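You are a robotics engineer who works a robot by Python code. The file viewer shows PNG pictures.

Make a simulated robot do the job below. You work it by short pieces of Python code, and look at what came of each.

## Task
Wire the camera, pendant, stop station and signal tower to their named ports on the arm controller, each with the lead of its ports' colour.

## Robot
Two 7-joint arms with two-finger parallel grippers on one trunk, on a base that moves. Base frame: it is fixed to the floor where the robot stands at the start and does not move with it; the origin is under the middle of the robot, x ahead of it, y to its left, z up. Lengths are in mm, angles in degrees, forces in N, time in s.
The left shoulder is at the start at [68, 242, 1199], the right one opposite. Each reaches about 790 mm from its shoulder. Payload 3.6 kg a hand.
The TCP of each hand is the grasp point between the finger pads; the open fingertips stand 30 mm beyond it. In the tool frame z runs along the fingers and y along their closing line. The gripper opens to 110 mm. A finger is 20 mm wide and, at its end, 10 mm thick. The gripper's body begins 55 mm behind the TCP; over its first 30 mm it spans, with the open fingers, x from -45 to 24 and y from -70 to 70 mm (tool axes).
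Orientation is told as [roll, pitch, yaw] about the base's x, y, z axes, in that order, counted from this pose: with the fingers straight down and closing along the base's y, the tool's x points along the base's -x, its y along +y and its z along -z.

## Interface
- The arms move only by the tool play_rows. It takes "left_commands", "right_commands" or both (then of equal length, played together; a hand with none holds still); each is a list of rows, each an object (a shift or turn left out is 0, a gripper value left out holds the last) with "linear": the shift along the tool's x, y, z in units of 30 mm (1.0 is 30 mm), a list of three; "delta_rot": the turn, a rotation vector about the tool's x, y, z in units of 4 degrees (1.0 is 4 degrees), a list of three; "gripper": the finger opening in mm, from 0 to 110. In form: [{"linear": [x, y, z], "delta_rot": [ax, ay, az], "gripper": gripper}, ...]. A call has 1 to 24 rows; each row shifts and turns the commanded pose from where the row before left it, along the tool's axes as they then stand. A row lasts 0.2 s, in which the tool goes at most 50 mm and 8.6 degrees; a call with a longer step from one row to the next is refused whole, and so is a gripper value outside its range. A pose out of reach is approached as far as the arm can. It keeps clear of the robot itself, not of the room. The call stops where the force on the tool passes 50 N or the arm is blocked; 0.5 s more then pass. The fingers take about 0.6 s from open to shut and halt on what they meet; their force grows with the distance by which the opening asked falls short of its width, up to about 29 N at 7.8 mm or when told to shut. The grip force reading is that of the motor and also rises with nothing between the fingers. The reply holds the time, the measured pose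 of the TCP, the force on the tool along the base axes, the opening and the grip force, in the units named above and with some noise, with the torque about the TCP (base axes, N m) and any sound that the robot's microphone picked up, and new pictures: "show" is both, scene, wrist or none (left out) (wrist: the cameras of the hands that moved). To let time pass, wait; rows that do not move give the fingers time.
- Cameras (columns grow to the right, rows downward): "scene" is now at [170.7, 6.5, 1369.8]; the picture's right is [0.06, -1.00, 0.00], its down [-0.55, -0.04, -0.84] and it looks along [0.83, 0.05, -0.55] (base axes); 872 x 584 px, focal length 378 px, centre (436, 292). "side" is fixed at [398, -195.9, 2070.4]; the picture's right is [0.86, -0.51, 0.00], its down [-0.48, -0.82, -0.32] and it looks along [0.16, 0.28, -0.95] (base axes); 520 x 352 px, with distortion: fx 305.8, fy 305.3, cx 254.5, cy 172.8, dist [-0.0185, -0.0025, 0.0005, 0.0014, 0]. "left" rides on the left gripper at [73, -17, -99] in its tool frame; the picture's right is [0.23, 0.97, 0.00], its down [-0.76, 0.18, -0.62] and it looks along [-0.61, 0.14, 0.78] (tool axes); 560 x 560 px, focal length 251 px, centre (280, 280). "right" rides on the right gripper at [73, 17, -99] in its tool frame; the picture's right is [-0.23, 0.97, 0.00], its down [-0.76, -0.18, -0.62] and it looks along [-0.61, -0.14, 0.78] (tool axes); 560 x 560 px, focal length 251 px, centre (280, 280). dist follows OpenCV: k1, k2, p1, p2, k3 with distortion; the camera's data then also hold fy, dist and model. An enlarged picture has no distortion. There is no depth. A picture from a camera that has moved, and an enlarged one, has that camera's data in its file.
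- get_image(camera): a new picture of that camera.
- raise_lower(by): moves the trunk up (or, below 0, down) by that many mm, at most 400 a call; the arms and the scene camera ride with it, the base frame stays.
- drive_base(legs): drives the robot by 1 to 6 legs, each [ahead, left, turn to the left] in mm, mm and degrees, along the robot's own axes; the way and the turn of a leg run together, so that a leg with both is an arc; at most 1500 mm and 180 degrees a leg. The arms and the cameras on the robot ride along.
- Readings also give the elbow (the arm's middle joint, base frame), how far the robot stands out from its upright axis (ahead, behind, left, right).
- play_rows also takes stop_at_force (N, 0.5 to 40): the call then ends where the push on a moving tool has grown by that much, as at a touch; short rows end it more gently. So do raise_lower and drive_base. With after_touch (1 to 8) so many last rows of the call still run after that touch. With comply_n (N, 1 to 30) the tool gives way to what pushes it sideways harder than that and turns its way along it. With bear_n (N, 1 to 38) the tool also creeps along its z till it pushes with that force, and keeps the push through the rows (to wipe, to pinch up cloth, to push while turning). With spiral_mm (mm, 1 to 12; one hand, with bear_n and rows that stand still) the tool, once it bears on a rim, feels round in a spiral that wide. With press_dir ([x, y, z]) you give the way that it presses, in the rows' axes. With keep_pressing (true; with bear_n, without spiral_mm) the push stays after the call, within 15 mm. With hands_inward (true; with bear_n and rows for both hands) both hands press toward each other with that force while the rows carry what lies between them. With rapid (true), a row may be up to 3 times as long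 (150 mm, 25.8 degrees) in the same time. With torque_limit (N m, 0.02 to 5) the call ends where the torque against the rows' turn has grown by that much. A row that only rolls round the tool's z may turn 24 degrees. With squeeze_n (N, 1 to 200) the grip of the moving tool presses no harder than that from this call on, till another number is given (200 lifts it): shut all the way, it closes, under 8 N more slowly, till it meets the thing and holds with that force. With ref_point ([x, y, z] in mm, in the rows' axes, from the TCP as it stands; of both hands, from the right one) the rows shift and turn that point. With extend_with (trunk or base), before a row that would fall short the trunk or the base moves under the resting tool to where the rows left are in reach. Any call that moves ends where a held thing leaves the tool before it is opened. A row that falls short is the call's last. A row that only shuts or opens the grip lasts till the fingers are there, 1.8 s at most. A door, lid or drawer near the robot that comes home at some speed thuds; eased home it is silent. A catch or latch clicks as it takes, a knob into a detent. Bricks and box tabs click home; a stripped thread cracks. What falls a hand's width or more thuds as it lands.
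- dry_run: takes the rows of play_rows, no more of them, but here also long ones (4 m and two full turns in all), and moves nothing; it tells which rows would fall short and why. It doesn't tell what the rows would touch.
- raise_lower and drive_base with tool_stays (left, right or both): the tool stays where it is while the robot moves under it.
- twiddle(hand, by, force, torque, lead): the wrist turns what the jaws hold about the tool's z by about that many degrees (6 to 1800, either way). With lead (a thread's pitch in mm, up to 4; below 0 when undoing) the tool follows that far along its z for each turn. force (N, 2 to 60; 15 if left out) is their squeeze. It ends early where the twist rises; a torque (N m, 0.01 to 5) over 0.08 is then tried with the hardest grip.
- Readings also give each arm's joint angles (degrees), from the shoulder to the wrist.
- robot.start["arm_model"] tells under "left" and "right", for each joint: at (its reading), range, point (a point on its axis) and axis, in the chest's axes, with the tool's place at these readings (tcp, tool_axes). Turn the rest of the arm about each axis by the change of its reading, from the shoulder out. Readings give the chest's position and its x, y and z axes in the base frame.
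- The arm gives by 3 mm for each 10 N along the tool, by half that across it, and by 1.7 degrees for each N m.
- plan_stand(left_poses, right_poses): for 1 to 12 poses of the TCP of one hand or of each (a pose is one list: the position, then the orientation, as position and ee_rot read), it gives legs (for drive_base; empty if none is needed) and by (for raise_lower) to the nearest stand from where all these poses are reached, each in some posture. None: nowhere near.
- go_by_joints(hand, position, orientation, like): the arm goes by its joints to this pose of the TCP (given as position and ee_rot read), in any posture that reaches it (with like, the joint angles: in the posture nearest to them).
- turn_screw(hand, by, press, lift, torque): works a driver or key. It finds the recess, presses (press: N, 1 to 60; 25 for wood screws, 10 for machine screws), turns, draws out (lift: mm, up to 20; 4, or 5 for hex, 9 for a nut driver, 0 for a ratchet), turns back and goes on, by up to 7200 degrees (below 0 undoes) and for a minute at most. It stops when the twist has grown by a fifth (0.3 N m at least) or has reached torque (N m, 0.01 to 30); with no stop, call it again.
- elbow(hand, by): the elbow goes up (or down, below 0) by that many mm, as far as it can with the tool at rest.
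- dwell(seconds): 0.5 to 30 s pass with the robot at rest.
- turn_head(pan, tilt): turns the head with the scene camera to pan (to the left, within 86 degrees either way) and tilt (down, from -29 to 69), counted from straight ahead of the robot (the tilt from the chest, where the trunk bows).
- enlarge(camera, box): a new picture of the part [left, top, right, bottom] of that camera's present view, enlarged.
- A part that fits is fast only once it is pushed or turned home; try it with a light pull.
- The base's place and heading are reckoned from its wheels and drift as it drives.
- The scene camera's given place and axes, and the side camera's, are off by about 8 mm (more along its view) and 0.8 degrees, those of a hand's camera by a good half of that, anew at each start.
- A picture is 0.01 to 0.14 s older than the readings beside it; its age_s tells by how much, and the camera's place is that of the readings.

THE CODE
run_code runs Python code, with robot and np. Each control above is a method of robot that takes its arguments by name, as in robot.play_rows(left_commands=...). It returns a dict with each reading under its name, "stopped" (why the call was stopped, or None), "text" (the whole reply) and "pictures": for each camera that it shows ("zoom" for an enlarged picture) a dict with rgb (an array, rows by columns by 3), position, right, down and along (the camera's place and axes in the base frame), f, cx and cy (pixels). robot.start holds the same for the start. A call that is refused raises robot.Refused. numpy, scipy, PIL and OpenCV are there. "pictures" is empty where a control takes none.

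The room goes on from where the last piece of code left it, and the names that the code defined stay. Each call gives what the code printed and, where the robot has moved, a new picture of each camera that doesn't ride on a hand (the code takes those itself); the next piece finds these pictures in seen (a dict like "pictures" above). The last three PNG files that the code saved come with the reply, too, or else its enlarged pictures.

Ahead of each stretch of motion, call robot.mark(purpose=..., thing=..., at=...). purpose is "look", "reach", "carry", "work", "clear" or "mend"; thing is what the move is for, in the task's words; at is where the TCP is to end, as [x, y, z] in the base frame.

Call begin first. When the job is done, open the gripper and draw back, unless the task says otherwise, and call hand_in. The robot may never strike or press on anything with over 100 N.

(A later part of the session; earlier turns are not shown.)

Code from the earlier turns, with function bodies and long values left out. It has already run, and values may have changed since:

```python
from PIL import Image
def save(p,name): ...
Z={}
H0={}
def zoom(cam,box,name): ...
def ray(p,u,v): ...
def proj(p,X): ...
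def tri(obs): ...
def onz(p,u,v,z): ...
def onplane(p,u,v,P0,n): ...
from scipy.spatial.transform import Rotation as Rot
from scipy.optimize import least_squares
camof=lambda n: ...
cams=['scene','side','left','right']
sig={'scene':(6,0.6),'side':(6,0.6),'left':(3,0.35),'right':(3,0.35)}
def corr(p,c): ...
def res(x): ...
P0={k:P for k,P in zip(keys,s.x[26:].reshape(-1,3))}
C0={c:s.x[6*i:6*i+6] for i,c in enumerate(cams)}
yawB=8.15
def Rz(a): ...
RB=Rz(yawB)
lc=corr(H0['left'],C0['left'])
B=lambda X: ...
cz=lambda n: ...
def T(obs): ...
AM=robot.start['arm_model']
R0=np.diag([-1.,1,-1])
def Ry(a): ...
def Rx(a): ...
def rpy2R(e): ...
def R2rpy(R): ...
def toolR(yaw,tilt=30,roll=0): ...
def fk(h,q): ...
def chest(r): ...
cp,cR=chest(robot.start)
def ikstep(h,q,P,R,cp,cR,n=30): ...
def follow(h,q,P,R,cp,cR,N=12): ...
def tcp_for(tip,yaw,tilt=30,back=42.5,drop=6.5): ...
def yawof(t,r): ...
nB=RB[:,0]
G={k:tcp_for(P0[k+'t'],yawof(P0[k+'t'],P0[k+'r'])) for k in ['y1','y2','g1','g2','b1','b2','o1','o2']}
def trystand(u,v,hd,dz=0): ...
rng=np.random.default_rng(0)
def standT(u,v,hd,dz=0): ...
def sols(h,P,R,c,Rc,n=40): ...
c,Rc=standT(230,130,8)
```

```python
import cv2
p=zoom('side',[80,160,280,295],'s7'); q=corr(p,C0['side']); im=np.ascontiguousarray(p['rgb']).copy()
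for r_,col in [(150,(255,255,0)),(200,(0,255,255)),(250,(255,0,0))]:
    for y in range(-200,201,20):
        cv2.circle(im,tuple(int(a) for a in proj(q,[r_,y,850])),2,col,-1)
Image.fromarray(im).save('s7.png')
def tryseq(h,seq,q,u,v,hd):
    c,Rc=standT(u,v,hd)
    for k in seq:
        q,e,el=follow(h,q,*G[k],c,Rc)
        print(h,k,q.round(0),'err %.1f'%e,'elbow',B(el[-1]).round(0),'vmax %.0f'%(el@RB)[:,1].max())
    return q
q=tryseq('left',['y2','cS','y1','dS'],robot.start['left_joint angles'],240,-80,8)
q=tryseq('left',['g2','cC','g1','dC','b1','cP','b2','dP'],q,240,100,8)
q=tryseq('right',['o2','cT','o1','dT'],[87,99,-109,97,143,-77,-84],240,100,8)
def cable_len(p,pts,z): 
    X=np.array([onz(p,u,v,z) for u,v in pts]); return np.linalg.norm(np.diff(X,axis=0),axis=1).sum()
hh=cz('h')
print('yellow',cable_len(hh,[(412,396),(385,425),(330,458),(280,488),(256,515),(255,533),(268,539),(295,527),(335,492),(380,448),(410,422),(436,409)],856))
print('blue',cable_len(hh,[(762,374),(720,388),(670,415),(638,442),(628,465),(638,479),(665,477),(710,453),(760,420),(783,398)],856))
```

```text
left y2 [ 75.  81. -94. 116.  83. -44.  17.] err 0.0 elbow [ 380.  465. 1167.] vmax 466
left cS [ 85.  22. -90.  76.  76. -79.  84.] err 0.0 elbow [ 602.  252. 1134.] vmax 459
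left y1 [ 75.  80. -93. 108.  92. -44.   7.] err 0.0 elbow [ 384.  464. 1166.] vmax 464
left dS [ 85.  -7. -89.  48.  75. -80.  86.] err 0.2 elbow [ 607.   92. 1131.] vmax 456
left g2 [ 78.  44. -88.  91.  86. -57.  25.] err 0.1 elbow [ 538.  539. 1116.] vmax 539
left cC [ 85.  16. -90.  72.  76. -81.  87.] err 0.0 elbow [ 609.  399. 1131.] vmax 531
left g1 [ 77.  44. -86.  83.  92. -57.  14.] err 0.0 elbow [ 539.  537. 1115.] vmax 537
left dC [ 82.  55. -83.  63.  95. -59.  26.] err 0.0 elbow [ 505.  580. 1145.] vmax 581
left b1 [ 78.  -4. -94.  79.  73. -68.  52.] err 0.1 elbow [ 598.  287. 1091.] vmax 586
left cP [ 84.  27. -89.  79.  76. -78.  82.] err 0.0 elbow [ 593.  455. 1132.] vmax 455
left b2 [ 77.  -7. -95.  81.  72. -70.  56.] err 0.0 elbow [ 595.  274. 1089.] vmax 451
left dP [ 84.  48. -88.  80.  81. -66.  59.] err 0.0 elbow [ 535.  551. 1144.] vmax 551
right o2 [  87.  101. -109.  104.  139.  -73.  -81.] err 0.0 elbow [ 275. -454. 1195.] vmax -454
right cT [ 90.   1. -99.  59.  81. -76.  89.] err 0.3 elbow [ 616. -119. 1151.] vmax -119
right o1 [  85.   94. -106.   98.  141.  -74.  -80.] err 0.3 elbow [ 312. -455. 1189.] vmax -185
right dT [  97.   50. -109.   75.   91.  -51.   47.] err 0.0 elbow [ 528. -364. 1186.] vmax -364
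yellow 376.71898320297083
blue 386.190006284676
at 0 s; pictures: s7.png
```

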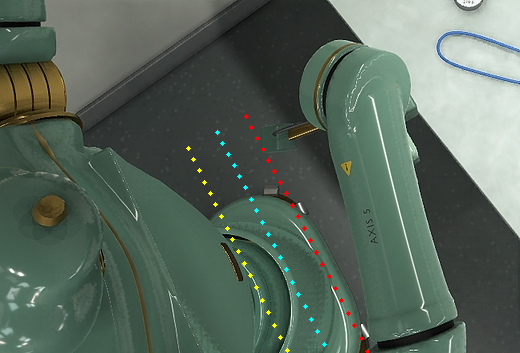

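```python
robot.mark(purpose='reach',thing='yellow lead',at=[float(a) for a in G['y2'][0]])
r=robot.drive_base(legs=[[243,-58,8.4]])
print(r['text'])
LAST=r
```

```text
time: 3.6
left_position: [657.1, 363.9, 1220.1]
left_ee_rot: [0.0, 0.1, 8.7]
left_force: [-0.1, 0.9, 0.8]
left_moment: [0.03, -0.02, 0.01]
left_grip_width: 109.9
left_gripper_force: 0.0
left_joint angles: [133.6, 55.8, -100.9, 92.0, 163.7, -138.3, 90.5]
left_elbow: [404.8, 472.1, 1311.1]
right_position: [658.7, 3.9, 1243.4]
right_ee_rot: [0.0, 0.1, 8.6]
right_force: [0.3, 0.6, -0.2]
right_moment: [0.03, 0.02, 0.01]
right_grip_width: 109.7
right_gripper_force: 0.0
right_joint angles: [136.1, 13.5, -95.2, 88.1, -92.2, 117.3, -144.8]
right_elbow: [601.8, -274.9, 1389.9]
trunk travel left (down, up): [-315.0, 448.0]
robot x, y, heading: [250.5, -37.7, 8.5]
stands out: [515.0, 304.0, 553.0, 347.0]
chest position: [297.6, -32.7, 1201.8]
chest axes: [[0.9798, 0.1472, -0.1355], [-0.1486, 0.9889, -0.0002], [0.134, 0.0204, 0.9908]]
head pan, tilt: [3.7, 33.3]
at 4 s; pictures: scene, side
```

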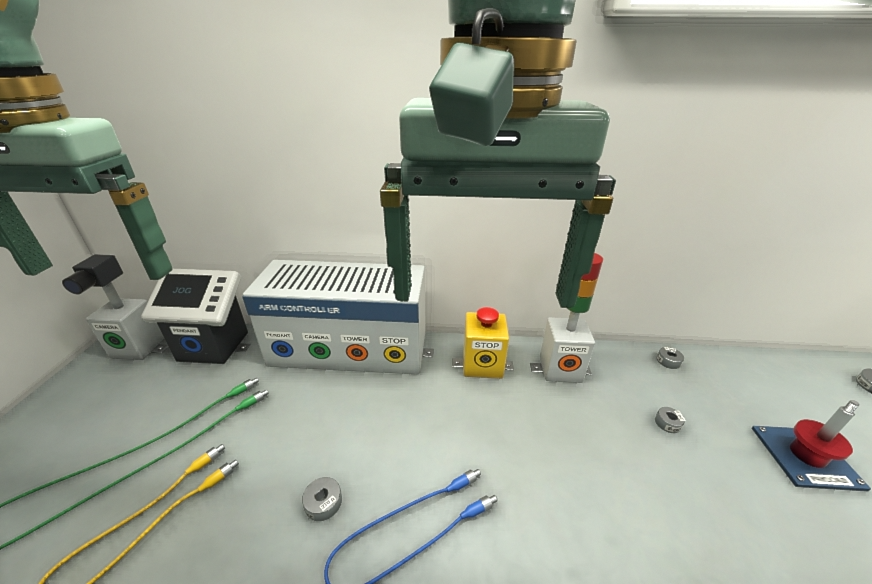

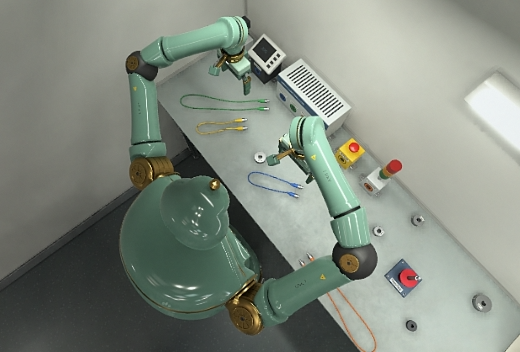

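```python
zoom('scene',[335,325,425,385],'A1')
zoom('scene',[160,430,265,500],'A2')
zoom('scene',[150,310,240,370],'A3')
```

```text
at 4 s; pictures: A1.png, A2.png, A3.png
```

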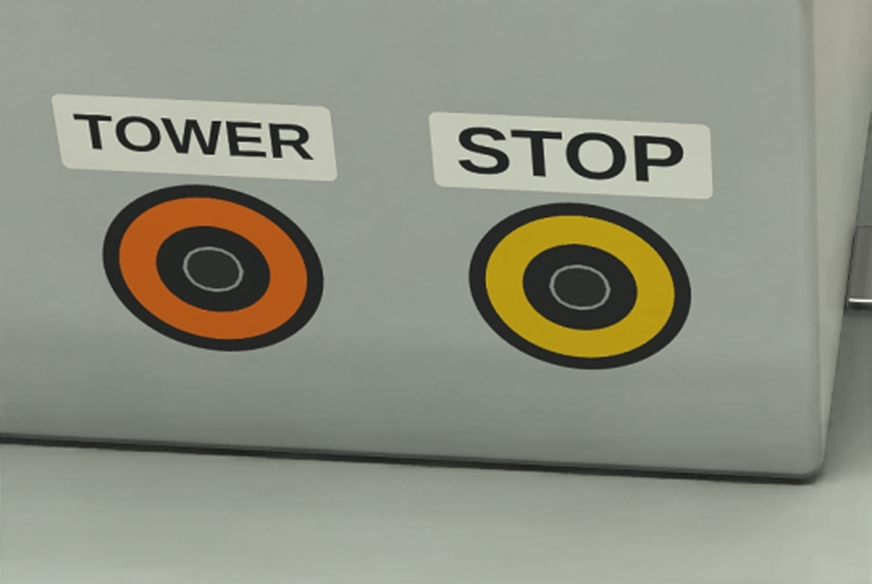

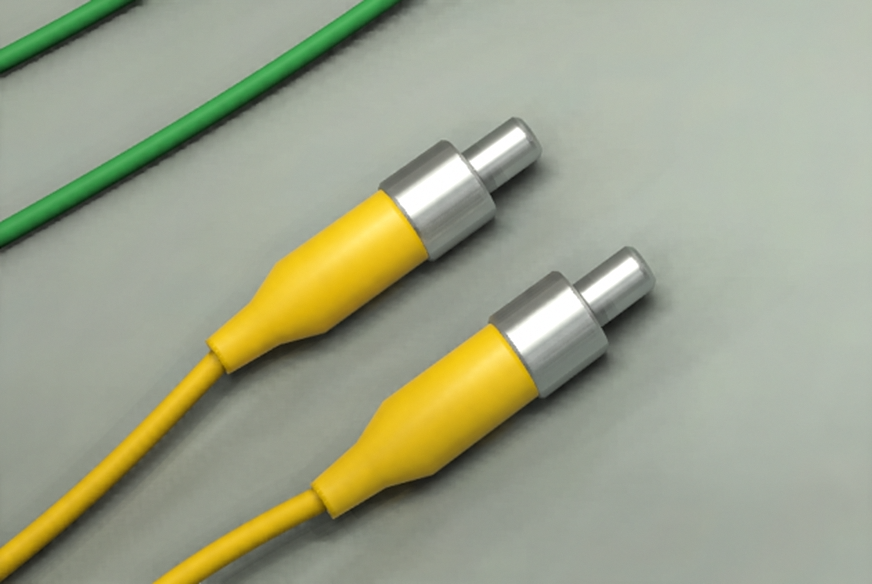

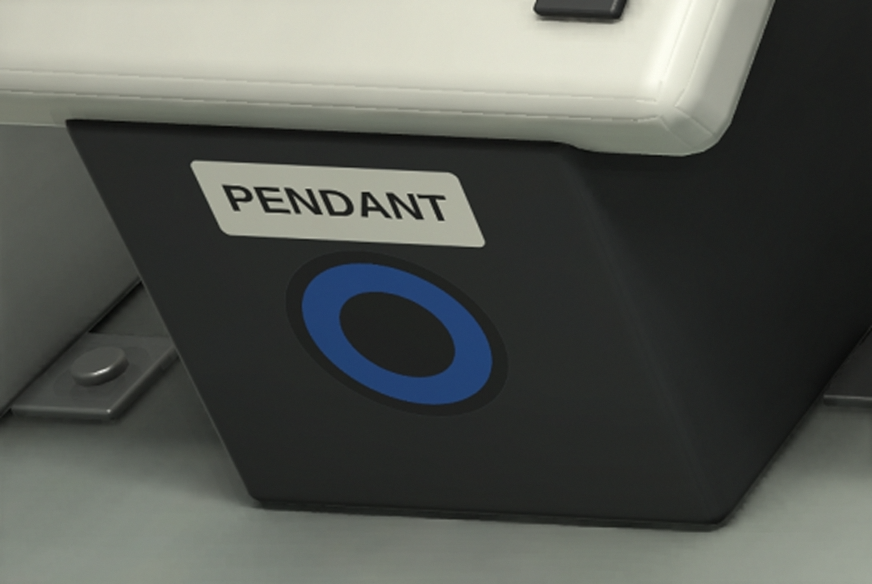

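```python
HA={}
for c in ['left','right']:
    HA[c]=robot.get_image(camera=c)['pictures'][c]
    save(HA[c],f'h{c}.png')
```

```text
at 4 s; pictures: hleft.png, hright.png
```

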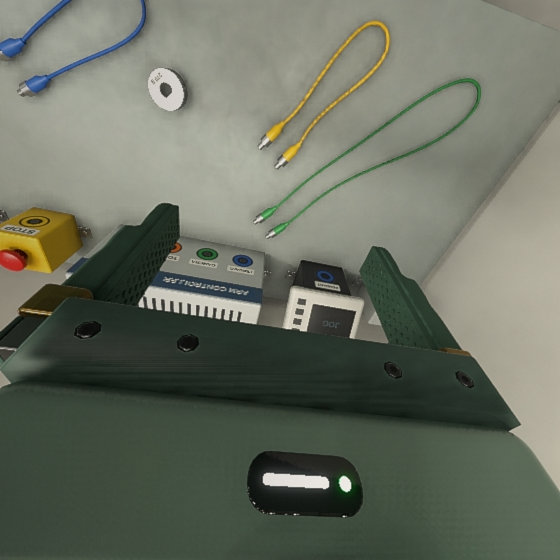

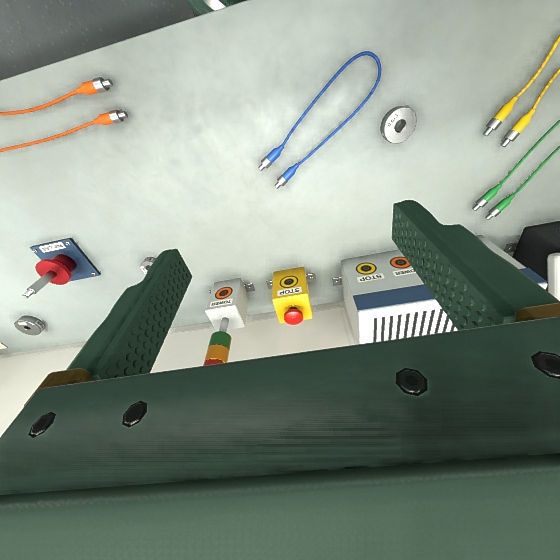

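```python
from scipy import ndimage as ndi
HUE=dict(y=(38,60),g=(105,160),b=(200,235),o=(10,32))
PCOL=dict(cP='b',dP='b',cC='g',dC='g',cT='o',dT='o',cS='y',dS='y')
def cmask(rgb,col,smin=0.42,vmin=0.16):
    hsv=cv2.cvtColor(cv2.GaussianBlur(np.asarray(rgb),(0,0),0.7).astype(np.float32)/255,cv2.COLOR_RGB2HSV)
    lo,hi=HUE[col]
    return (hsv[...,0]>=lo)&(hsv[...,0]<=hi)&(hsv[...,1]>smin)&(hsv[...,2]>vmin)
def rays(p,uv):
    uv=np.atleast_2d(uv).astype(float)
    d=p['along'][None]+np.outer((uv[:,0]-p['cx'])/p['f'],p['right'])+np.outer((uv[:,1]-p['cy'])/p['f'],p['down'])
    return d/np.linalg.norm(d,axis=1)[:,None]
def projs(p,X):
    d=np.atleast_2d(X)-p['position']; z=d@p['along']
    return np.c_[p['cx']+p['f']*(d@p['right'])/z,p['cy']+p['f']*(d@p['down'])/z]
def edgepts(m):
    a=np.argwhere(m[:,1:]!=m[:,:-1]); b=np.argwhere(m[1:]!=m[:-1])
    return np.r_[np.c_[a[:,1]+1.0,a[:,0]+0.5],np.c_[b[:,1]+0.5,b[:,0]+1.0]]
# rectified top view of the yellow plugs
q=corr(Z['A2'],np.r_[Rz(8.5)@C0['scene'][:3],Rz(8.5)@C0['scene'][3:]])
for nm,pts in dict(y1=[(528,137),(474,170),(407,225),(300,295),(218,361)],y2=[(644,266),(586,303),(516,360),(411,434),(323,501)]).items():
    X=np.array([onz(q,u,v,862) for u,v in pts]); print(nm,X[0],X[-1],np.linalg.norm(X-X[0],axis=1))
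def wid(a,b):
    da,db=rays(q,[a,b]); m=onz(q,*((np.array(a)+b)/2),862); return np.linalg.norm(da-db)*np.linalg.norm(m-q['position'])
print('pin',wid((600,262),(632,306)),'nut',wid((520,297),(574,374)),'body',wid((440,356),(492,431)),'rear',wid((312,485),(334,517)),'cable',wid((240,529),(252,549)))
```

```text
y1 [697.8 374.5 862. ] [648.6 397.5 862. ] [ 0.   9.4 22.1 40.1 54.3]
y2 [679.5 337.6 862. ] [631.1 362.5 862. ] [ 0.   9.9 22.6 40.  54.4]
pin 9.53613543680023 nut 16.232186049627217 body 15.491310485927386 rear 6.396850465949848 cable 3.7916133256441444
at 4 s; pictures: none, as the robot has not moved
```

```python
PROF=np.array([[22.5,0],[22.5,7.6],[39.5,7.6],[48,3.8],[54.5,3.2],[54.5,1.9],[60,1.9]])
def sdf2(s,rho,prof):
    d=np.full(s.shape,1e9)
    for a,b in zip(prof[:-1],prof[1:]):
        e=b-a; t=np.clip(((s-a[0])*e[0]+(rho-a[1])*e[1])/(e@e),0,1)
        d=np.minimum(d,np.hypot(s-a[0]-t*e[0],rho-a[1]-t*e[1]))
    ins=(s>prof[0,0])&(rho<np.interp(s,prof[1:,0]+np.arange(len(prof)-1)*1e-6,prof[1:,1]))
    return np.where(ins,-d,d)
def plugres(o,D,tip,a,prof=PROF):
    # a: unit vector from the tip to the rear
    w=o-tip; da=D@a; Dp=D-np.outer(da,a); wp=w-(w@a)*a; A=(Dp**2).sum(1)
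    t0=-(Dp@wp)/A; rho0=np.linalg.norm(wp+Dp*t0[:,None],axis=1); s0=w@a+da*t0
    ts=np.linspace(-9,9,37)[None]/np.sqrt(A)[:,None]
    s=s0[:,None]+da[:,None]*ts; rho=np.sqrt(rho0[:,None]**2+A[:,None]*ts**2)
    sil=sdf2(s,rho,prof).min(1)
    sj=s0-da*np.sqrt(np.clip(7.8**2-rho0**2,0,None)/A)
    j=np.where(rho0<7.8,(22.5-sj)*np.sqrt(A),99)
    return np.where(np.abs(j)<np.abs(sil),j,sil),s0
def dirv(yaw,pitch=0): return np.array([np.cos(np.radians(yaw))*np.cos(np.radians(pitch)),np.sin(np.radians(yaw))*np.cos(np.radians(pitch)),np.sin(np.radians(pitch))])
def fitplug(p,col,tip,yaw,draw=None):
    m=cmask(p['rgb'],col); m=ndi.binary_fill_holes(ndi.binary_opening(m,iterations=1))
    z=tip[2]; 
    # coarse: the thickest spot of colour near the prediction
    dt=ndi.distance_transform_edt(m); c=proj(p,tip-dirv(yaw)*32); k=p['f']/np.linalg.norm(tip-p['position'])
    yy,xx=np.mgrid[:m.shape[0],:m.shape[1]]; near=np.hypot(xx-c[0],yy-c[1])<19*k
    if not near.any() or (dt*near).max()<4*k: return None
    core=(dt*near)>0.8*(dt*near).max(); cu=np.array([xx[core].mean(),yy[core].mean()])+0.5
    cen=onz(p,*cu,z); x=np.r_[cen[:2],yaw]
    E=edgepts(m); E=E[np.linalg.norm(E-cu,axis=1)<36*k]; E=E[::max(1,len(E)//300)]; D=rays(p,E)
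    def f(x,D): 
        a=-dirv(x[2]); return plugres(p['position'],D,np.r_[x[:2],z]-a*33,a)
    for sc_,gate in [(1.5,6),(0.4,2.5),(0.3,1.5)]:
        r_,s0=f(x,D); ok=(np.abs(r_)<gate)&(s0<56)
        if ok.sum()<30: return None
        x=least_squares(lambda x:f(x,D[ok])[0],x,loss='cauchy',f_scale=sc_).x
    r_,s0=f(x,D[ok]); t=np.r_[x[:2],z]+dirv(x[2])*33
    if draw is not None:
        im=np.ascontiguousarray(p['rgb']).copy()
        for e in E[ok]: cv2.circle(im,(int(e[0]),int(e[1])),1,(255,0,255),-1)
        for s_ in (0,10,22.5,54.5): cv2.circle(im,tuple(int(v) for v in proj(p,t-dirv(x[2])*s_)),3,(255,0,0),-1)
        draw.append(im)
    return t,x[2],np.sqrt(np.mean(r_**2)),ok.sum()
def fitring(p,col,X,n):
    m=cmask(p['rgb'],col,smin=0.45,vmin=0.2); m=ndi.binary_opening(m,iterations=1)
    t=np.cross([0,0,1.],n); E=edgepts(m)
    if len(E)<50: return None
    D=rays(p,E); Q=p['position']+D*(((X-p['position'])@n)/(D@n))[:,None]-X; Q=np.c_[Q@t,Q[:,2]]
    best=None
    Qs=Q[np.linalg.norm(Q,axis=1)<45]
    if len(Qs)<50: return None
    Qs=Qs[::max(1,len(Qs)//300)]
    g=np.stack(np.meshgrid(np.arange(-24,25,1.),np.arange(-24,25,1.)),-1).reshape(-1,2)
    d=np.linalg.norm(Qs[None]-g[:,None],axis=2); sc_=(np.minimum(abs(d-RO),abs(d-RI))<1).sum(1); x=np.r_[g[sc_.argmax()],RO,RI]
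    def f(x,Q):
        d=np.linalg.norm(Q-x[:2],axis=1); return np.where(d>(RO+RI)/2,d-x[2],d-x[3])
    for gate in (2.5,1.0):
        ok=abs(f(x,Q))<gate
        x=least_squares(lambda x:f(x,Q[ok]),x,loss='cauchy',f_scale=0.3).x
    ang=np.arctan2(*(Q[ok]-x[:2]).T); cover=len(np.unique((ang//0.2618).astype(int)))/24
    return X+t*x[0]+np.array([0,0,x[1]]),x[2],x[3],np.sqrt(np.mean(f(x,Q[ok])**2)),cover
RO,RI=18.0,10.8
print(fitring(q if False else Z['A1'],'y',P0['cS'],nB), fitring(Z['A1'],'o',P0['cT'],nB))
dr=[]
print(fitplug(Z['A2'],'y',P0['y1t'],-26,dr),fitplug(Z['A2'],'y',P0['y2t'],-26,dr))
Image.fromarray(np.vstack(dr)).save('fit.png')
```

```text
(array([905.5, 174.7, 892.4]), np.float64(18.33740305065842), np.float64(10.640375290560067), np.float64(0.09491026098219436), 1.0) (array([895.2, 244.5, 892.6]), np.float64(18.394294780364966), np.float64(10.623010764887622), np.float64(0.10352505332568683), 1.0)
(array([689.6, 378.4, 861.8]), np.float64(-25.44628004452933), np.float64(0.23988283696771187), np.int64(244)) (array([671.4, 342. , 861.8]), np.float64(-26.522806728503635), np.float64(0.22272099100255535), np.int64(264))
at 4 s; pictures: fit.png
```

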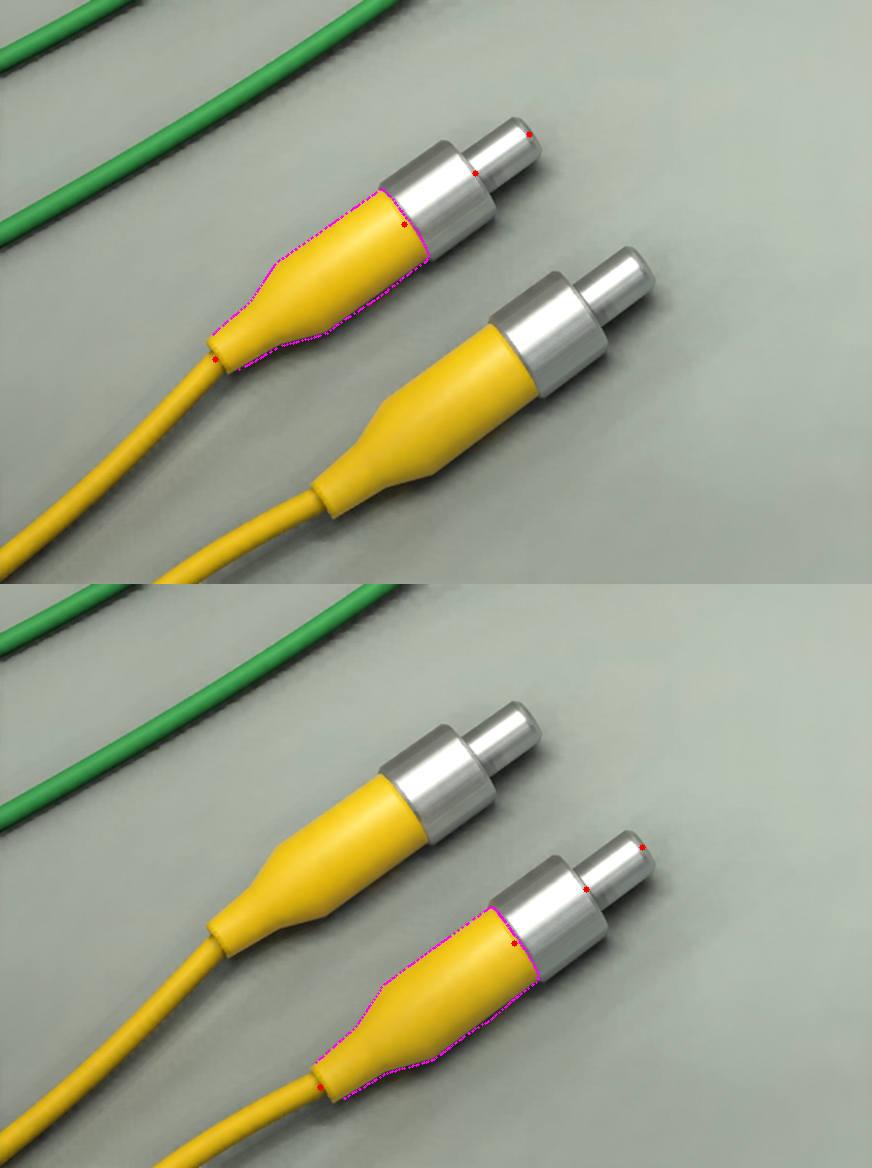

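```python
RO,RI=17.8,10.3
CAL={c:np.zeros(6) for c in cams}     # mount corrections in the camera's own axes
ST={0:np.zeros(3),1:np.zeros(3)}; STC={0:np.zeros(3),1:np.array([250.,-38,0])}; CUR=1; REF=1
def toW(X,k=None):
    k=CUR if k is None else k; s=ST[k]; return Rz(s[2])@(np.array(X,float)-STC[k])+STC[k]+np.r_[s[:2],0]
def fromW(X,k=None):
    k=CUR if k is None else k; s=ST[k]; return Rz(s[2]).T@(np.array(X,float)-STC[k]-np.r_[s[:2],0])+STC[k]
def camR(p):
    M=np.c_[p['right'],p['down'],p['along']]; U,_,Vt=np.linalg.svd(M); return U@Vt
def fix(p,cam,k=None,CALx=None,STx=None):
    k=CUR if k is None else k; c=(CALx or CAL)[cam]; M=p['M'] if 'M' in p else camR(p)
    pos=p['position']+M@c[:3]; M=M@Rot.from_rotvec(np.radians(c[3:])).as_matrix()
    if cam!='side':
        s=(STx or ST)[k]; Rr=Rz(s[2]); pos=Rr@(pos-STC[k])+STC[k]+np.r_[s[:2],0]; M=Rr@M
    q=dict(p); q.update(position=pos,right=M[:,0],down=M[:,1],along=M[:,2]); q.pop('M',None); return q
for c in cams:
    M=camR(robot.start['pictures'][c]); CAL[c]=np.r_[M.T@C0[c][:3],M.T@C0[c][3:]]
PORT={k:P0[k].copy() for k in PCOL}
PLUG={k:[P0[k+'t'].copy(),yawof(P0[k+'t'],P0[k+'r'])] for k in ['y1','y2','g1','g2','b1','b2','o1','o2']}
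OBS=[]; VIEW=[0]
def addobs(p,cam,k,key,draw=None,quiet=False):
    q=fix(p,cam,k); raw={a:b for a,b in p.items() if a!='rgb'}; raw['M']=camR(p)
    if key in PORT:
        f=fitring(q,PCOL[key],PORT[key],nB)
        if f is None or f[3]>0.4 or f[4]<0.45 or abs(f[1]-RO)>1.2: 
            if not quiet: print(cam,key,'no',f)
            return
        OBS.append(dict(cam=cam,st=k,p=raw,key=key,s=None,uv=proj(q,f[0]),w=1 if f[4]>0.8 else 0.5,view=VIEW[0]))
        if not quiet: print(cam,key,'d',f[0]-PORT[key],'r %.2f %.2f rms %.2f cover %.2f'%f[1:])
    else:
        f=fitplug(q,key[0],*PLUG[key],draw=draw)
        if f is None or f[2]>0.5: 
            if not quiet: print(cam,key,'no',f)
            return
        for s_ in (22,44): OBS.append(dict(cam=cam,st=k,p=raw,key=key,s=s_,uv=proj(q,f[0]-dirv(f[1])*s_),w=0.7,view=VIEW[0]))
        if not quiet: print(cam,key,'d',f[0]-PLUG[key][0],'yaw %.1f rms %.2f n %d'%f[1:])
def zoomat(cam,X,size,full=None):
    full=full or robot.get_image(camera=cam)['pictures'][cam]; q=fix(full,cam)
    if (np.array(X)-q['position'])@q['along']<20: return None
    u,v=proj(q,X); Hh,W=full['rgb'].shape[:2]
    if not(4<u<W-4 and 4<v<Hh-4): return None
    dep=(np.array(X)-q['position'])@q['along']; st=np.linalg.norm(np.array(X)-q['position'])/dep
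    h=min(max(Hh/12,size/2*q['f']/dep*st),Hh/2-1); w=h*W/Hh
    u=np.clip(u,w,W-w); v=np.clip(v,h,Hh-h)
    return robot.enlarge(camera=cam,box=[int(u-w),int(v-h),int(u+w),int(v+h)])['pictures']['zoom']
def montage(ims,name='m.png',hh=280,ncol=4):
    if not ims: return
    ims=[cv2.resize(np.asarray(i),(int(i.shape[1]*hh/i.shape[0]),hh),interpolation=cv2.INTER_AREA) for i in ims]
    rows=[np.hstack(ims[i:i+ncol]) for i in range(0,len(ims),ncol)]; W=max(r.shape[1] for r in rows)
    Image.fromarray(np.vstack([np.pad(r,((0,0),(0,W-r.shape[1]),(0,0))) for r in rows])).save(name)
def observe(cam,ks,quiet=False):
    VIEW[0]+=1; full=robot.get_image(camera=cam)['pictures'][cam]; ims=[]
    for key in ks:
        X=PORT[key] if key in PORT else PLUG[key][0]-dirv(PLUG[key][1])*30
        p=zoomat(cam,X,75,full)
        if p is None: continue
        if key in PORT: ims.append(p['rgb'])
        addobs(p,cam,CUR,key,ims,quiet)
    return ims
for n,ks in dict(a=['dC','dP'],b=['cP','cC','cT','cS'],c=['dS','dT'],d=['g1','g2','y1'],e=['b1','b2'],f=['o1','o2'],l1=['y1','y2','g1','g2'],l2=['dP','dC'],r1=['b1','b2','cS','cT','dS'],s2=['cP','cC','cT','cS','g1','g2','y1','y2'],s3=['o1','o2'],s4=['b1','b2','dS','dT'],s5=['dC']).items():
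    for key in ks: addobs(Z[n],camof(n),0,key)
ims=observe('scene',list(PORT)+['y1','y2','g1','g2','b1','b2'])
ims+=observe('left',['cP','cC','dP','dS','y1','y2','g1','g2','b1'])
ims+=observe('right',['cS','dS','dT','y1','y2','g1','g2','b1','b2','o1','o2'])
montage(ims,hh=180,ncol=6)
```

```text
scene dC d [ 0.  -0.  -0.3] r 18.05 10.53 rms 0.16 cover 1.00
scene dP d [ 0.  -0.2  0. ] r 18.25 10.31 rms 0.16 cover 1.00
scene cP d [ 0.  -0.2 -0.2] r 18.29 10.38 rms 0.13 cover 1.00
scene cC d [-0.   0.   0.2] r 18.15 10.45 rms 0.12 cover 1.00
scene cT d [ 0.  -0.2 -0.4] r 18.63 9.99 rms 0.13 cover 1.00
scene cS d [ 0.  -0.1 -0.6] r 18.60 10.06 rms 0.13 cover 1.00
scene dS d [-0.   0.  -0.7] r 18.59 10.08 rms 0.13 cover 1.00
scene dT d [-0.   0.  -0.2] r 18.68 9.93 rms 0.14 cover 1.00
scene g1 d [-0.7 -0.5  0. ] yaw -33.7 rms 0.33 n 192
scene g2 d [-0.6 -0.4  0. ] yaw -33.9 rms 0.29 n 192
scene y1 d [-0.6  0.7  0. ] yaw -24.7 rms 0.29 n 236
scene b1 d [-1.6 -0.   0. ] yaw -49.6 rms 0.23 n 231
scene b2 d [-0.7  0.7  0. ] yaw -50.9 rms 0.21 n 255
scene o1 d [-0.3 -0.1  0. ] yaw 96.8 rms 0.23 n 245
scene o2 d [ 0.2 -0.3  0. ] yaw 96.4 rms 0.18 n 267
left y1 d [0.  0.2 0. ] yaw -25.4 rms 0.32 n 294
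left y2 d [-0.3 -0.1  0. ] yaw -27.2 rms 0.31 n 301
left g1 d [0.8 1.  0. ] yaw -31.6 rms 0.44 n 238
left g2 d [-0.3 -0.4  0. ] yaw -33.6 rms 0.47 n 246
left dP d [ 0.  -0.3  0.3] r 18.21 10.40 rms 0.21 cover 0.88
left dC d [ 0.  -0.2 -0.3] r 18.05 10.65 rms 0.21 cover 0.83
right b1 d [-0.6  1.5  0. ] yaw -48.4 rms 0.43 n 148
right b2 d [0.1 1.8 0. ] yaw -50.1 rms 0.40 n 154
right cS d [-0.1  0.5  0.1] r 18.98 9.61 rms 0.25 cover 1.00
right cT no (array([896.5, 235.6, 903.7]), np.float64(19.16785158892791), np.float64(9.39756395909843), np.float64(0.2924621747358208), 1.0)
right dS no (array([930.6,   3.4, 904.4]), np.float64(19.25293784601899), np.float64(9.745715999615504), np.float64(0.3669931532258374), 0.625)
side cP no (array([877. , 374.2, 901.7]), np.float64(18.64943911051677), np.float64(9.255389954275548), np.float64(0.44580877627429366), 1.0)
side cC no (array([886.3, 304.3, 903.1]), np.float64(18.383927504266556), np.float64(9.74474423696703), np.float64(0.4717088027880618), 1.0)
side cT no (array([896.5, 235.3, 902.3]), np.float64(18.953102286599975), np.float64(8.882106353873482), np.float64(0.40913543435682687), 1.0)
side cS no (array([906.7, 166.2, 902. ]), np.float64(18.858984329323704), np.float64(9.569300848569068), np.float64(0.4397810571544058), 1.0)
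side g1 no (array([831.5, 406.3, 861.8]), np.float64(-32.38912363150414), np.float64(0.5630219381143854), np.int64(93))
side g2 no (array([810.9, 374.4, 861.8]), np.float64(-30.202059072902966), np.float64(0.5802515159956999), np.int64(91))
side y1 no (array([697.6, 375.2, 861.8]), np.float64(-27.590381143675042), np.float64(0.5975908240546393), np.int64(96))
side y2 no (array([679.2, 339.8, 861.8]), np.float64(-26.78220960986952), np.float64(0.5329780559685897), np.int64(96))
side o1 d [ 0.  -1.5  0. ] yaw 96.8 rms 0.25 n 233
side o2 d [-0.  -1.6  0. ] yaw 96.8 rms 0.26 n 233
side b1 d [-1.2  0.3  0. ] yaw -49.3 rms 0.40 n 101
side b2 d [-0.7  0.5  0. ] yaw -51.3 rms 0.40 n 104
side dS no (array([931.8,  -4.9, 925.9]), np.float64(17.676921966554293), np.float64(9.585374326212582), np.float64(0.47751603020558137), 0.5)
side dT no (array([ 950.7, -145.5,  903.3]), np.float64(18.966457775602937), np.float64(8.84203655325814), np.float64(0.42441596892762745), 1.0)
side dC no (array([830.8, 694.6, 902.5]), np.float64(17.535566621471528), np.float64(10.474256209988358), np.float64(0.4728345018856944), 1.0)
scene cP d [ 0.1 -0.8 -0.4] r 18.16 10.50 rms 0.11 cover 1.00
scene dP d [ 0.1 -0.9 -0.2] r 18.16 10.50 rms 0.12 cover 1.00
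scene cC d [ 0.1 -0.9  0.1] r 18.01 10.61 rms 0.11 cover 1.00
scene dC d [ 0.  -0.1 -1. ] r 17.96 10.72 rms 0.13 cover 1.00
scene cT d [ 0.2 -1.1 -0.5] r 18.37 10.29 rms 0.11 cover 1.00
scene dT d [ 0.1 -0.6  0.3] r 18.35 10.22 rms 0.11 cover 1.00
scene cS d [ 0.1 -0.9 -0.6] r 18.30 10.37 rms 0.10 cover 1.00
scene dS d [ 0.1 -0.8 -0.7] r 18.32 10.34 rms 0.10 cover 1.00
scene y1 d [-0.6 -0.6  0. ] yaw -25.2 rms 0.30 n 300
scene y2 d [-0.6 -1.3  0. ] yaw -27.7 rms 0.32 n 306
scene g1 d [-0.5 -1.2  0. ] yaw -33.3 rms 0.37 n 149
scene g2 d [-0.4 -1.5  0. ] yaw -34.1 rms 0.35 n 215
scene b1 d [-0.1 -0.6  0. ] yaw -48.7 rms 0.27 n 482
scene b2 d [-0.5 -1.3  0. ] yaw -52.5 rms 0.30 n 249
left cP d [ 0.  -0.2 -1.7] r 18.23 10.55 rms 0.14 cover 1.00
left cC d [-0.   0.1 -1. ] r 18.02 10.71 rms 0.13 cover 1.00
left dP d [-0.1  0.7 -0.4] r 18.19 10.49 rms 0.15 cover 1.00
left dS d [ 0.2 -1.7 -3.1] r 18.54 10.24 rms 0.21 cover 1.00
left y1 d [-0.7  1.   0. ] yaw -25.3 rms 0.29 n 453
left y2 d [-1.   0.7  0. ] yaw -27.2 rms 0.28 n 478
left g1 d [-1.1 -0.1  0. ] yaw -34.0 rms 0.43 n 174
left g2 no (array([804.2, 376.2, 861.8]), np.float64(-34.16775706912276), np.float64(0.6377266962810735), np.int64(121))
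left b1 d [-1.1  1.3  0. ] yaw -48.9 rms 0.28 n 489
right cS d [ 0.1 -0.4  2. ] r 18.31 10.19 rms 0.14 cover 1.00
right dS d [ 0.  -0.1  2.1] r 18.48 10.11 rms 0.16 cover 1.00
right dT d [-0.   0.   3.7] r 18.54 9.99 rms 0.19 cover 1.00
right y1 d [0.8 0.8 0. ] yaw -24.6 rms 0.26 n 496
right y2 d [0.4 1.  0. ] yaw -26.2 rms 0.29 n 515
right g1 d [2.5 1.9 0. ] yaw -30.7 rms 0.41 n 228
right g2 d [2.2 2.  0. ] yaw -31.1 rms 0.40 n 249
right b1 d [0.5 0.5 0. ] yaw -49.3 rms 0.28 n 404
right b2 d [0.9 0.6 0. ] yaw -51.6 rms 0.27 n 433
right o1 d [ 1.1 -0.6  0. ] yaw 96.6 rms 0.21 n 384
right o2 d [ 0.7 -0.6  0. ] yaw 97.1 rms 0.21 n 421
at 4 s; pictures: m.png
```

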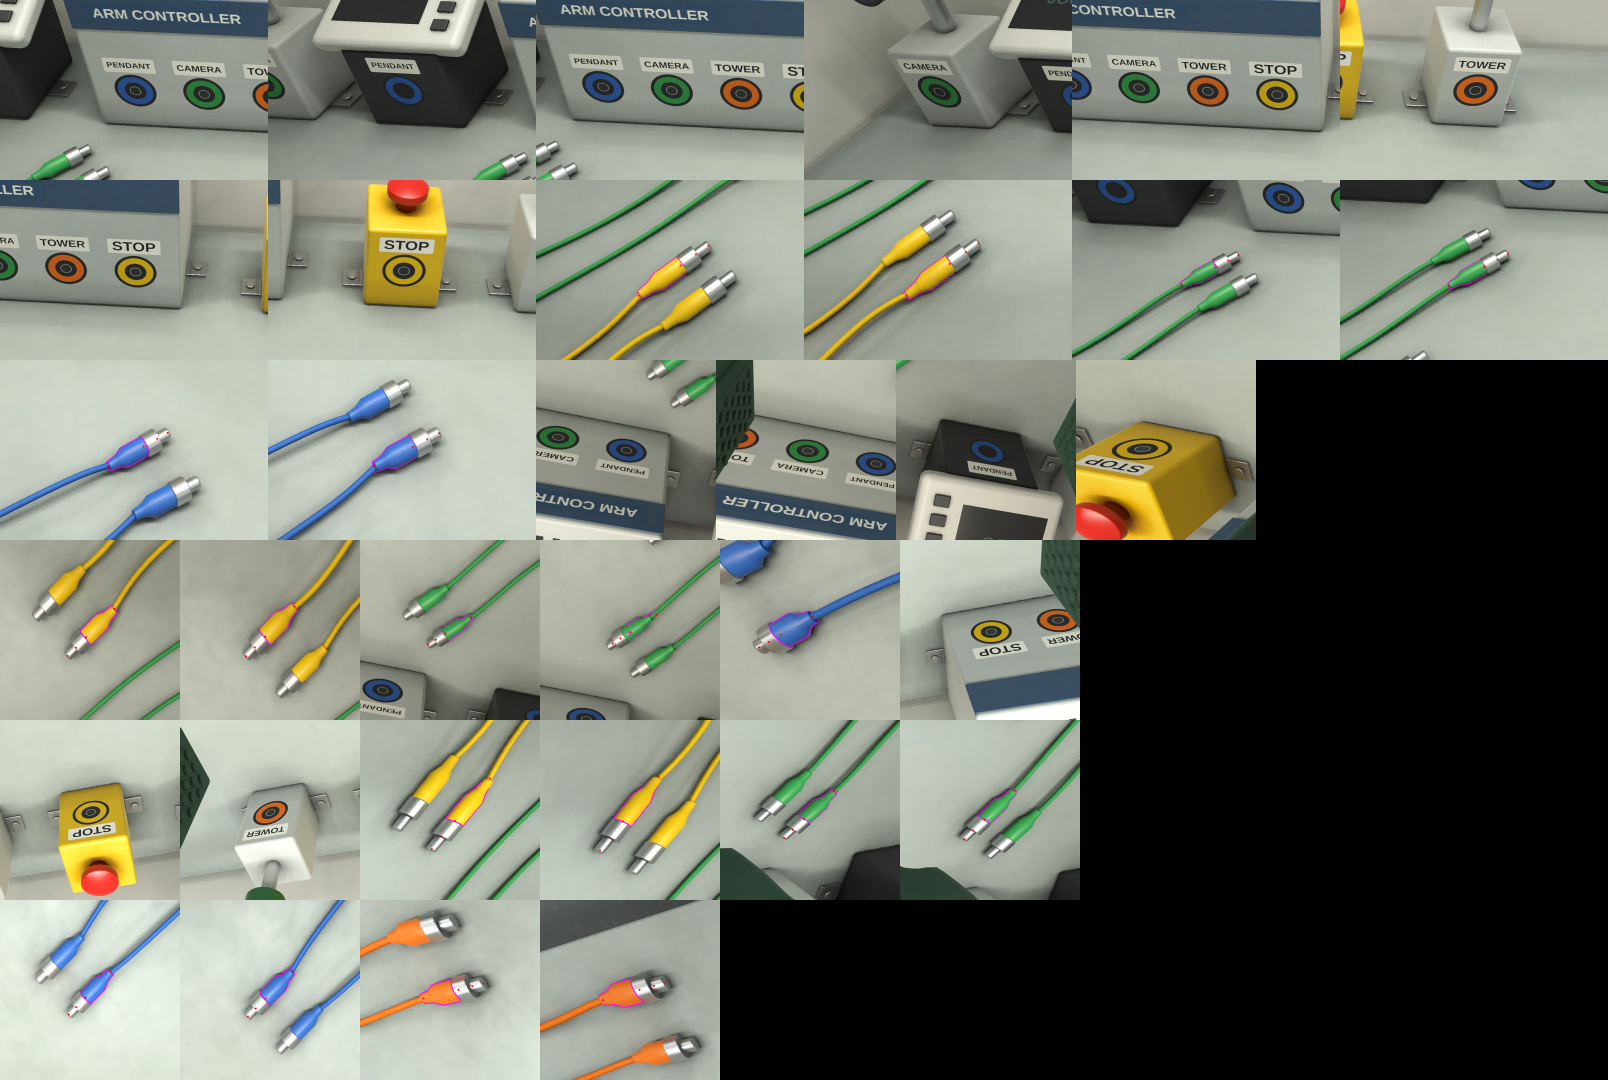

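```python
ZP=[862.,862.]; FOBS=[]
def bundle(verbose=True):
    global nB,yawB
    pk=list(PORT); gk=sorted({o['key'] for o in OBS if o['key'] in PLUG}); sk=[k for k in ST if k!=REF]
    vs=sorted({o['view'] for o in OBS if o['view']>0})
    x0=np.r_[np.concatenate([CAL[c] for c in cams]),np.concatenate([ST[k] for k in sk]),np.concatenate([PORT[k] for k in pk]),np.concatenate([np.r_[PLUG[k][0][:2],PLUG[k][1]] for k in gk]),ZP,yawB,PORT['cC']@nB,PORT['cC'][2]]
    def un(x):
        i=24; C={c:x[6*j:6*j+6] for j,c in enumerate(cams)}
        S={k:x[i+3*j:i+3*j+3] for j,k in enumerate(sk)}; S[REF]=np.zeros(3); i+=3*len(sk)
        Pp={k:x[i+3*j:i+3*j+3] for j,k in enumerate(pk)}; i+=3*len(pk)
        Pg={k:x[i+3*j:i+3*j+3] for j,k in enumerate(gk)}; i+=3*len(gk)
        return C,S,Pp,Pg,x[i:i+2],x[i+2],x[i+3],x[i+4]
    N=len(OBS); pos=np.array([o['p']['position'] for o in OBS]); M=np.array([o['p']['M'] for o in OBS])
    dc=np.array([[(o['uv'][0]-o['p']['cx'])/o['p']['f'],(o['uv'][1]-o['p']['cy'])/o['p']['f'],1] for o in OBS]); dc/=np.linalg.norm(dc,axis=1)[:,None]
    e1=np.cross(dc,[0,1.,0]); e1/=np.linalg.norm(e1,axis=1)[:,None]; e2=np.cross(dc,e1)
    ci=np.array([cams.index(o['cam']) for o in OBS]); allk=list(ST); si=np.array([allk.index(o['st']) if o['cam']!='side' else allk.index(REF) for o in OBS]); w=np.array([o['w'] for o in OBS])
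    cen=np.array([STC[k] for k in allk])[si]
    def f(x,full=False):
        C,S,Pp,Pg,zp,yb,ub,zb=un(x); r=[]
        Cm=np.array([C[c] for c in cams]); Rc=Rot.from_rotvec(np.radians(Cm[:,3:])).as_matrix()
        Sm=np.array([S[k] for k in allk]); Rs=Rot.from_euler('z',Sm[:,2:3],degrees=True).as_matrix()
        o=pos+np.einsum('nij,nj->ni',M,Cm[ci,:3]); o=np.einsum('nij,nj->ni',Rs[si],o-cen)+cen+np.c_[Sm[si,:2],np.zeros(N)]
        Mw=Rs[si]@M@Rc[ci]
        pt={}
        for k,g in Pg.items():
            d=dirv(g[2]); pt[k,22]=np.r_[g[:2]-22*d[:2],zp[0]]; pt[k,44]=np.r_[g[:2]-44*d[:2],zp[1]]
        X=np.array([Pp[ob['key']] if ob['s'] is None else pt[ob['key'],ob['s']] for ob in OBS])
        d=np.einsum('nji,nj->ni',Mw,X-o); L=np.linalg.norm(d,axis=1); sg=np.hypot(0.35,0.0006*L)/w
        ee=np.c_[(d*e1).sum(1),(d*e2).sum(1)]
        if full: return ee
        r=[(ee/sg[:,None]).ravel()]
        for c in cams: r+=[C[c][:3]/(np.array([1,1,1.6])*sig[c][0]),C[c][3:]/sig[c][1]]
        for k in sk: r.append(S[k]/[8,8,0.8])
        n=dirv(yb)
        for k in pk: r.append([(Pp[k][2]-zb)/0.3,(Pp[k]@n-ub)/(0.3 if k[0]=='c' else 1.5)])
        r.append([(zp[0]-zp[1])/0.3])
        for fo in FOBS:
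            c=C[fo['cam']]; Mc=fo['M']@Rot.from_rotvec(np.radians(c[3:])).as_matrix(); dd=Mc.T@(fo['X']-fo['pos']-fo['M']@c[:3])
            r.append((dd[:2]-fo['xy']*dd[2])/fo['sg'])
        return np.concatenate(r)
    s=least_squares(f,x0,loss='soft_l1',x_scale='jac')
    C,S,Pp,Pg,zp,yb,ub,zb=un(s.x)
    CAL.update({c:C[c].copy() for c in cams}); ST.update({k:S[k].copy() for k in sk}); PORT.update({k:v.copy() for k,v in Pp.items()}); ZP[:]=zp; yawB=yb; nB=dirv(yb)
    for k,g in Pg.items(): PLUG[k]=[np.r_[g[:2],zp.mean()],g[2]]
    sd=np.sqrt(np.diag(np.linalg.pinv(s.jac.T@s.jac))); sC,sS,sP,sG,szp,*_=un(sd); ee=np.linalg.norm(f(s.x,True),axis=1)
    if verbose:
        print('cost %.1f N %d'%(s.cost,N),'zplug',zp,szp,'yawB %.2f'%yb)
        with np.printoptions(precision=2):
            for c in cams: print(c,C[c],'+-',sC[c],'rms %.2f'%np.sqrt(np.mean(ee[ci==cams.index(c)]**2)))
            print({k:ST[k] for k in sk})
        for k in pk: print(k,PORT[k],sP[k])
    return ee
ee=bundle()
ims=[]
for c,bs in dict(left=[[130,180,224,274],[335,225,429,319]],right=[[130,225,224,319],[365,180,459,274]]).items():
    for j,b in enumerate(bs):
        p=robot.enlarge(camera=c,box=b)['pictures']['zoom']; Z[f'F{c}{j}']=p; im=np.ascontiguousarray(p['rgb']).copy()
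        q=fix(p,c); Rr=rpy2R(LAST[c+'_ee_rot']); Pt=np.array(LAST[c+'_position'])
        for sx in(-10,10):
            for sy in (-55,55): cv2.circle(im,tuple(int(a) for a in proj(q,Pt+Rr@[sx,sy,30])),3,(255,0,0),-1)
        ims.append(im)
montage(ims,hh=560,ncol=2)
```

```text
cost 18.9 N 96 zplug [863.3 863.3] [6.1 6.1] yawB 8.39
scene [-1.23 -5.56 -3.83  0.41  0.79 -0.27] +- [2.66 3.58 4.47 0.12 0.23 0.17] rms 0.29
side [ 0.29  1.32  2.09 -0.29  0.05  0.03] +- [5.48 5.77 6.54 0.28 0.28 0.31] rms 0.11
left [ 0.32  2.23 -3.66 -0.12 -0.06  0.18] +- [2.47 3.13 4.96 0.18 0.22 0.23] rms 0.47
right [-0.67 -2.94  8.43 -0.07  0.25 -0.33] +- [2.4  3.18 4.89 0.16 0.19 0.21] rms 0.52
{0: array([ 0.22, -0.95,  0.04])}
cP [877.8 373.1 904.7] [4.9 3.2 6. ]
dP [852.4 545.7 904.7] [5.  4.2 6. ]
cC [888.  304.1 904.7] [4.9 3.  6. ]
dC [830.9 693.4 904.7] [5.3 5.3 6. ]
cT [898.2 235.  904.7] [4.9 2.8 6. ]
dT [ 954.6 -146.4  904.7] [5.4 3.4 6. ]
cS [908.4 166.  904.7] [5.  2.7 6. ]
dS [932.5   2.6 904.7] [5.1 2.9 6. ]
at 4 s; pictures: m.png
```

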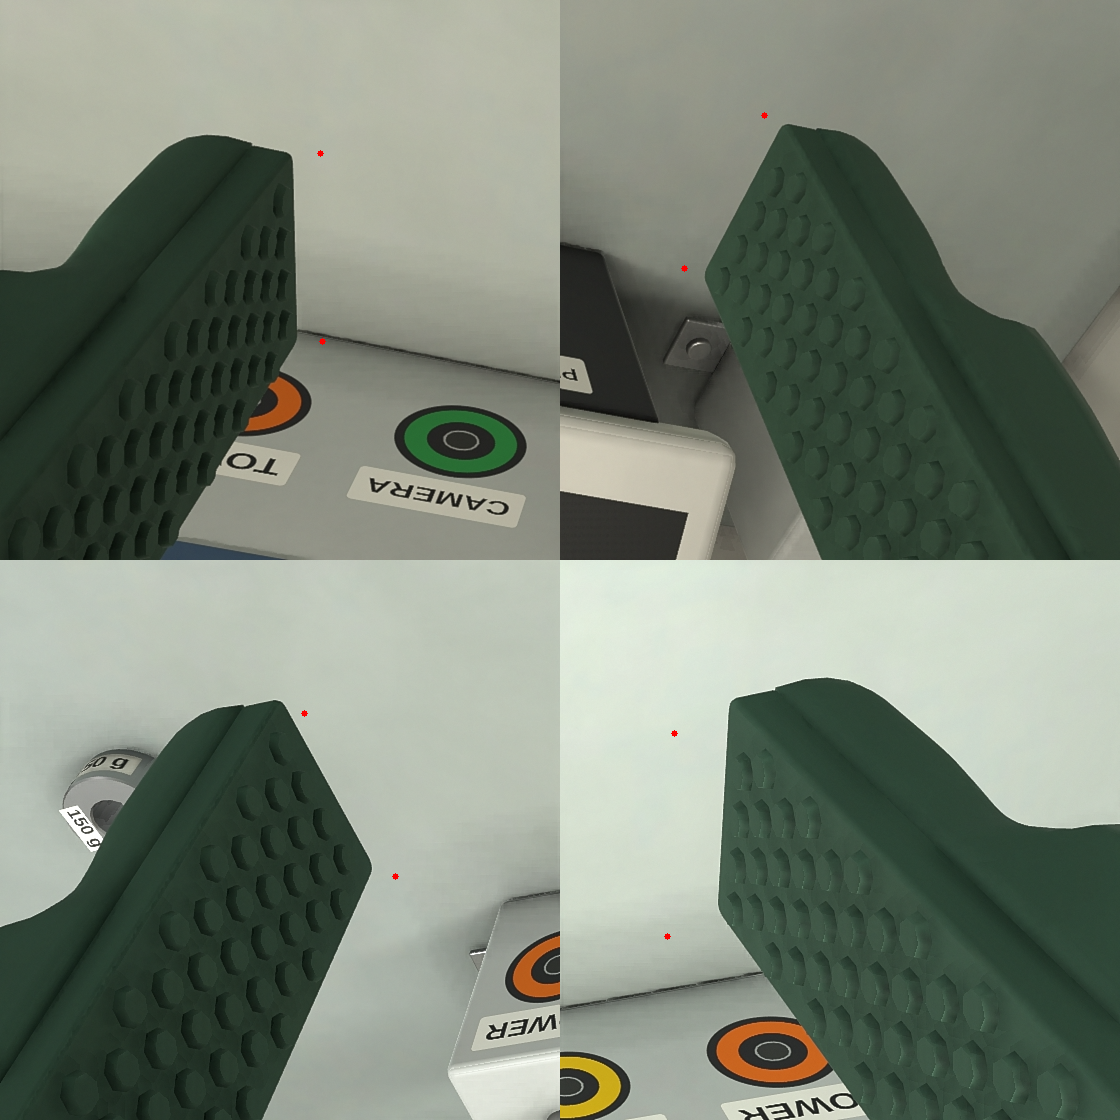

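```python
FOBS=[]
for c,j,sy,pts in [('left',0,-1,[(294,153),(298,344)]),('left',1,1,[(225,121),(143,276)]),('right',0,-1,[(280,139),(374,309)]),('right',1,1,[(170,137),(157,352)])]:
    p=Z[f'F{c}{j}']; Rr=rpy2R(LAST[c+'_ee_rot']); Pt=np.array(LAST[c+'_position'])
    print(c,Rr.T@(p['position']-Pt))
    for sx,(u,v) in zip((10,-10),pts):
        FOBS.append(dict(cam=c,M=camR(p),pos=p['position'],X=Pt+Rr@[sx,sy*55.7,30],xy=np.array([(u-p['cx'])/p['f'],(v-p['cy'])/p['f']]),sg=0.8))
ee=bundle()
for fo in FOBS:
    c=CAL[fo['cam']]; Mc=fo['M']@Rot.from_rotvec(np.radians(c[3:])).as_matrix(); dd=Mc.T@(fo['X']-fo['pos']-fo['M']@c[:3]); print(fo['cam'],(dd[:2]-fo['xy']*dd[2]).round(2))
print(PLUG)
```

```text
left [ 74.2 -16.3 -98.9]
left [ 74.2 -16.3 -98.9]
right [ 73.6  17.  -98.5]
right [ 73.6  17.  -98.5]
cost 21.3 N 96 zplug [857.2 857.2] [2.  2.1] yawB 8.51
scene [ 1.15 -3.85  0.4   0.38  0.64 -0.32] +- [1.53 1.46 1.18 0.12 0.16 0.12] rms 0.29
side [ 1.08  1.34  3.71 -0.33  0.15 -0.17] +- [5.58 5.8  4.91 0.27 0.26 0.24] rms 0.12
left [ 0.18  0.99  0.95 -0.19 -0.01  0.05] +- [0.62 0.63 0.88 0.15 0.17 0.13] rms 0.50
right [-1.94 -1.77 14.47  0.06  0.4  -0.43] +- [0.55 0.57 0.86 0.15 0.14 0.14] rms 0.55
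{0: array([-0.35, -1.62,  0.08])}
cP [881.4 374.5 898.8] [1.6 1.2 2. ]
dP [855.6 547.8 898.8] [1.8 1.9 2. ]
cC [891.8 305.1 898.8] [1.6 1.1 2. ]
dC [833.6 696.3 898.8] [2.1 2.7 2. ]
cT [902.2 235.8 898.8] [1.6 1.1 2. ]
dT [ 959.6 -146.9  898.8] [2.4 1.6 2. ]
cS [912.6 166.5 898.8] [1.7 1.  2. ]
dS [937.2   2.5 898.8] [1.9 1.2 2. ]
left [-0.  -0.5]
left [-0.  -0.2]
left [0.2 0.1]
left [0.1 0.3]
right [ 0.1 -0.2]
right [ 0.3 -0.1]
right [-0.3  0.3]
right [-0.2  0.4]
{'y1': [array([702. , 376.6, 857.2]), np.float64(-24.833708911626363)], 'y2': [array([683.4, 339.4, 857.2]), np.float64(-26.76407847460655)], 'g1': [array([836.1, 407.1, 857.2]), np.float64(-32.463537123208795)], 'g2': [array([814.4, 372.9, 857.2]), np.float64(-32.95774657181814)], 'b1': [array([744. , -10.8, 857.2]), np.float64(-48.87295668617338)], 'b2': [array([710.9, -36.6, 857.2]), np.float64(-51.2810362543899)], 'o1': [array([ 615.1, -238.2,  857.2]), np.float64(96.86893584518184)], 'o2': [array([ 575.3, -242.9,  857.2]), np.float64(96.99771267246315)]}
at 4 s; pictures: none, as the robot has not moved
```

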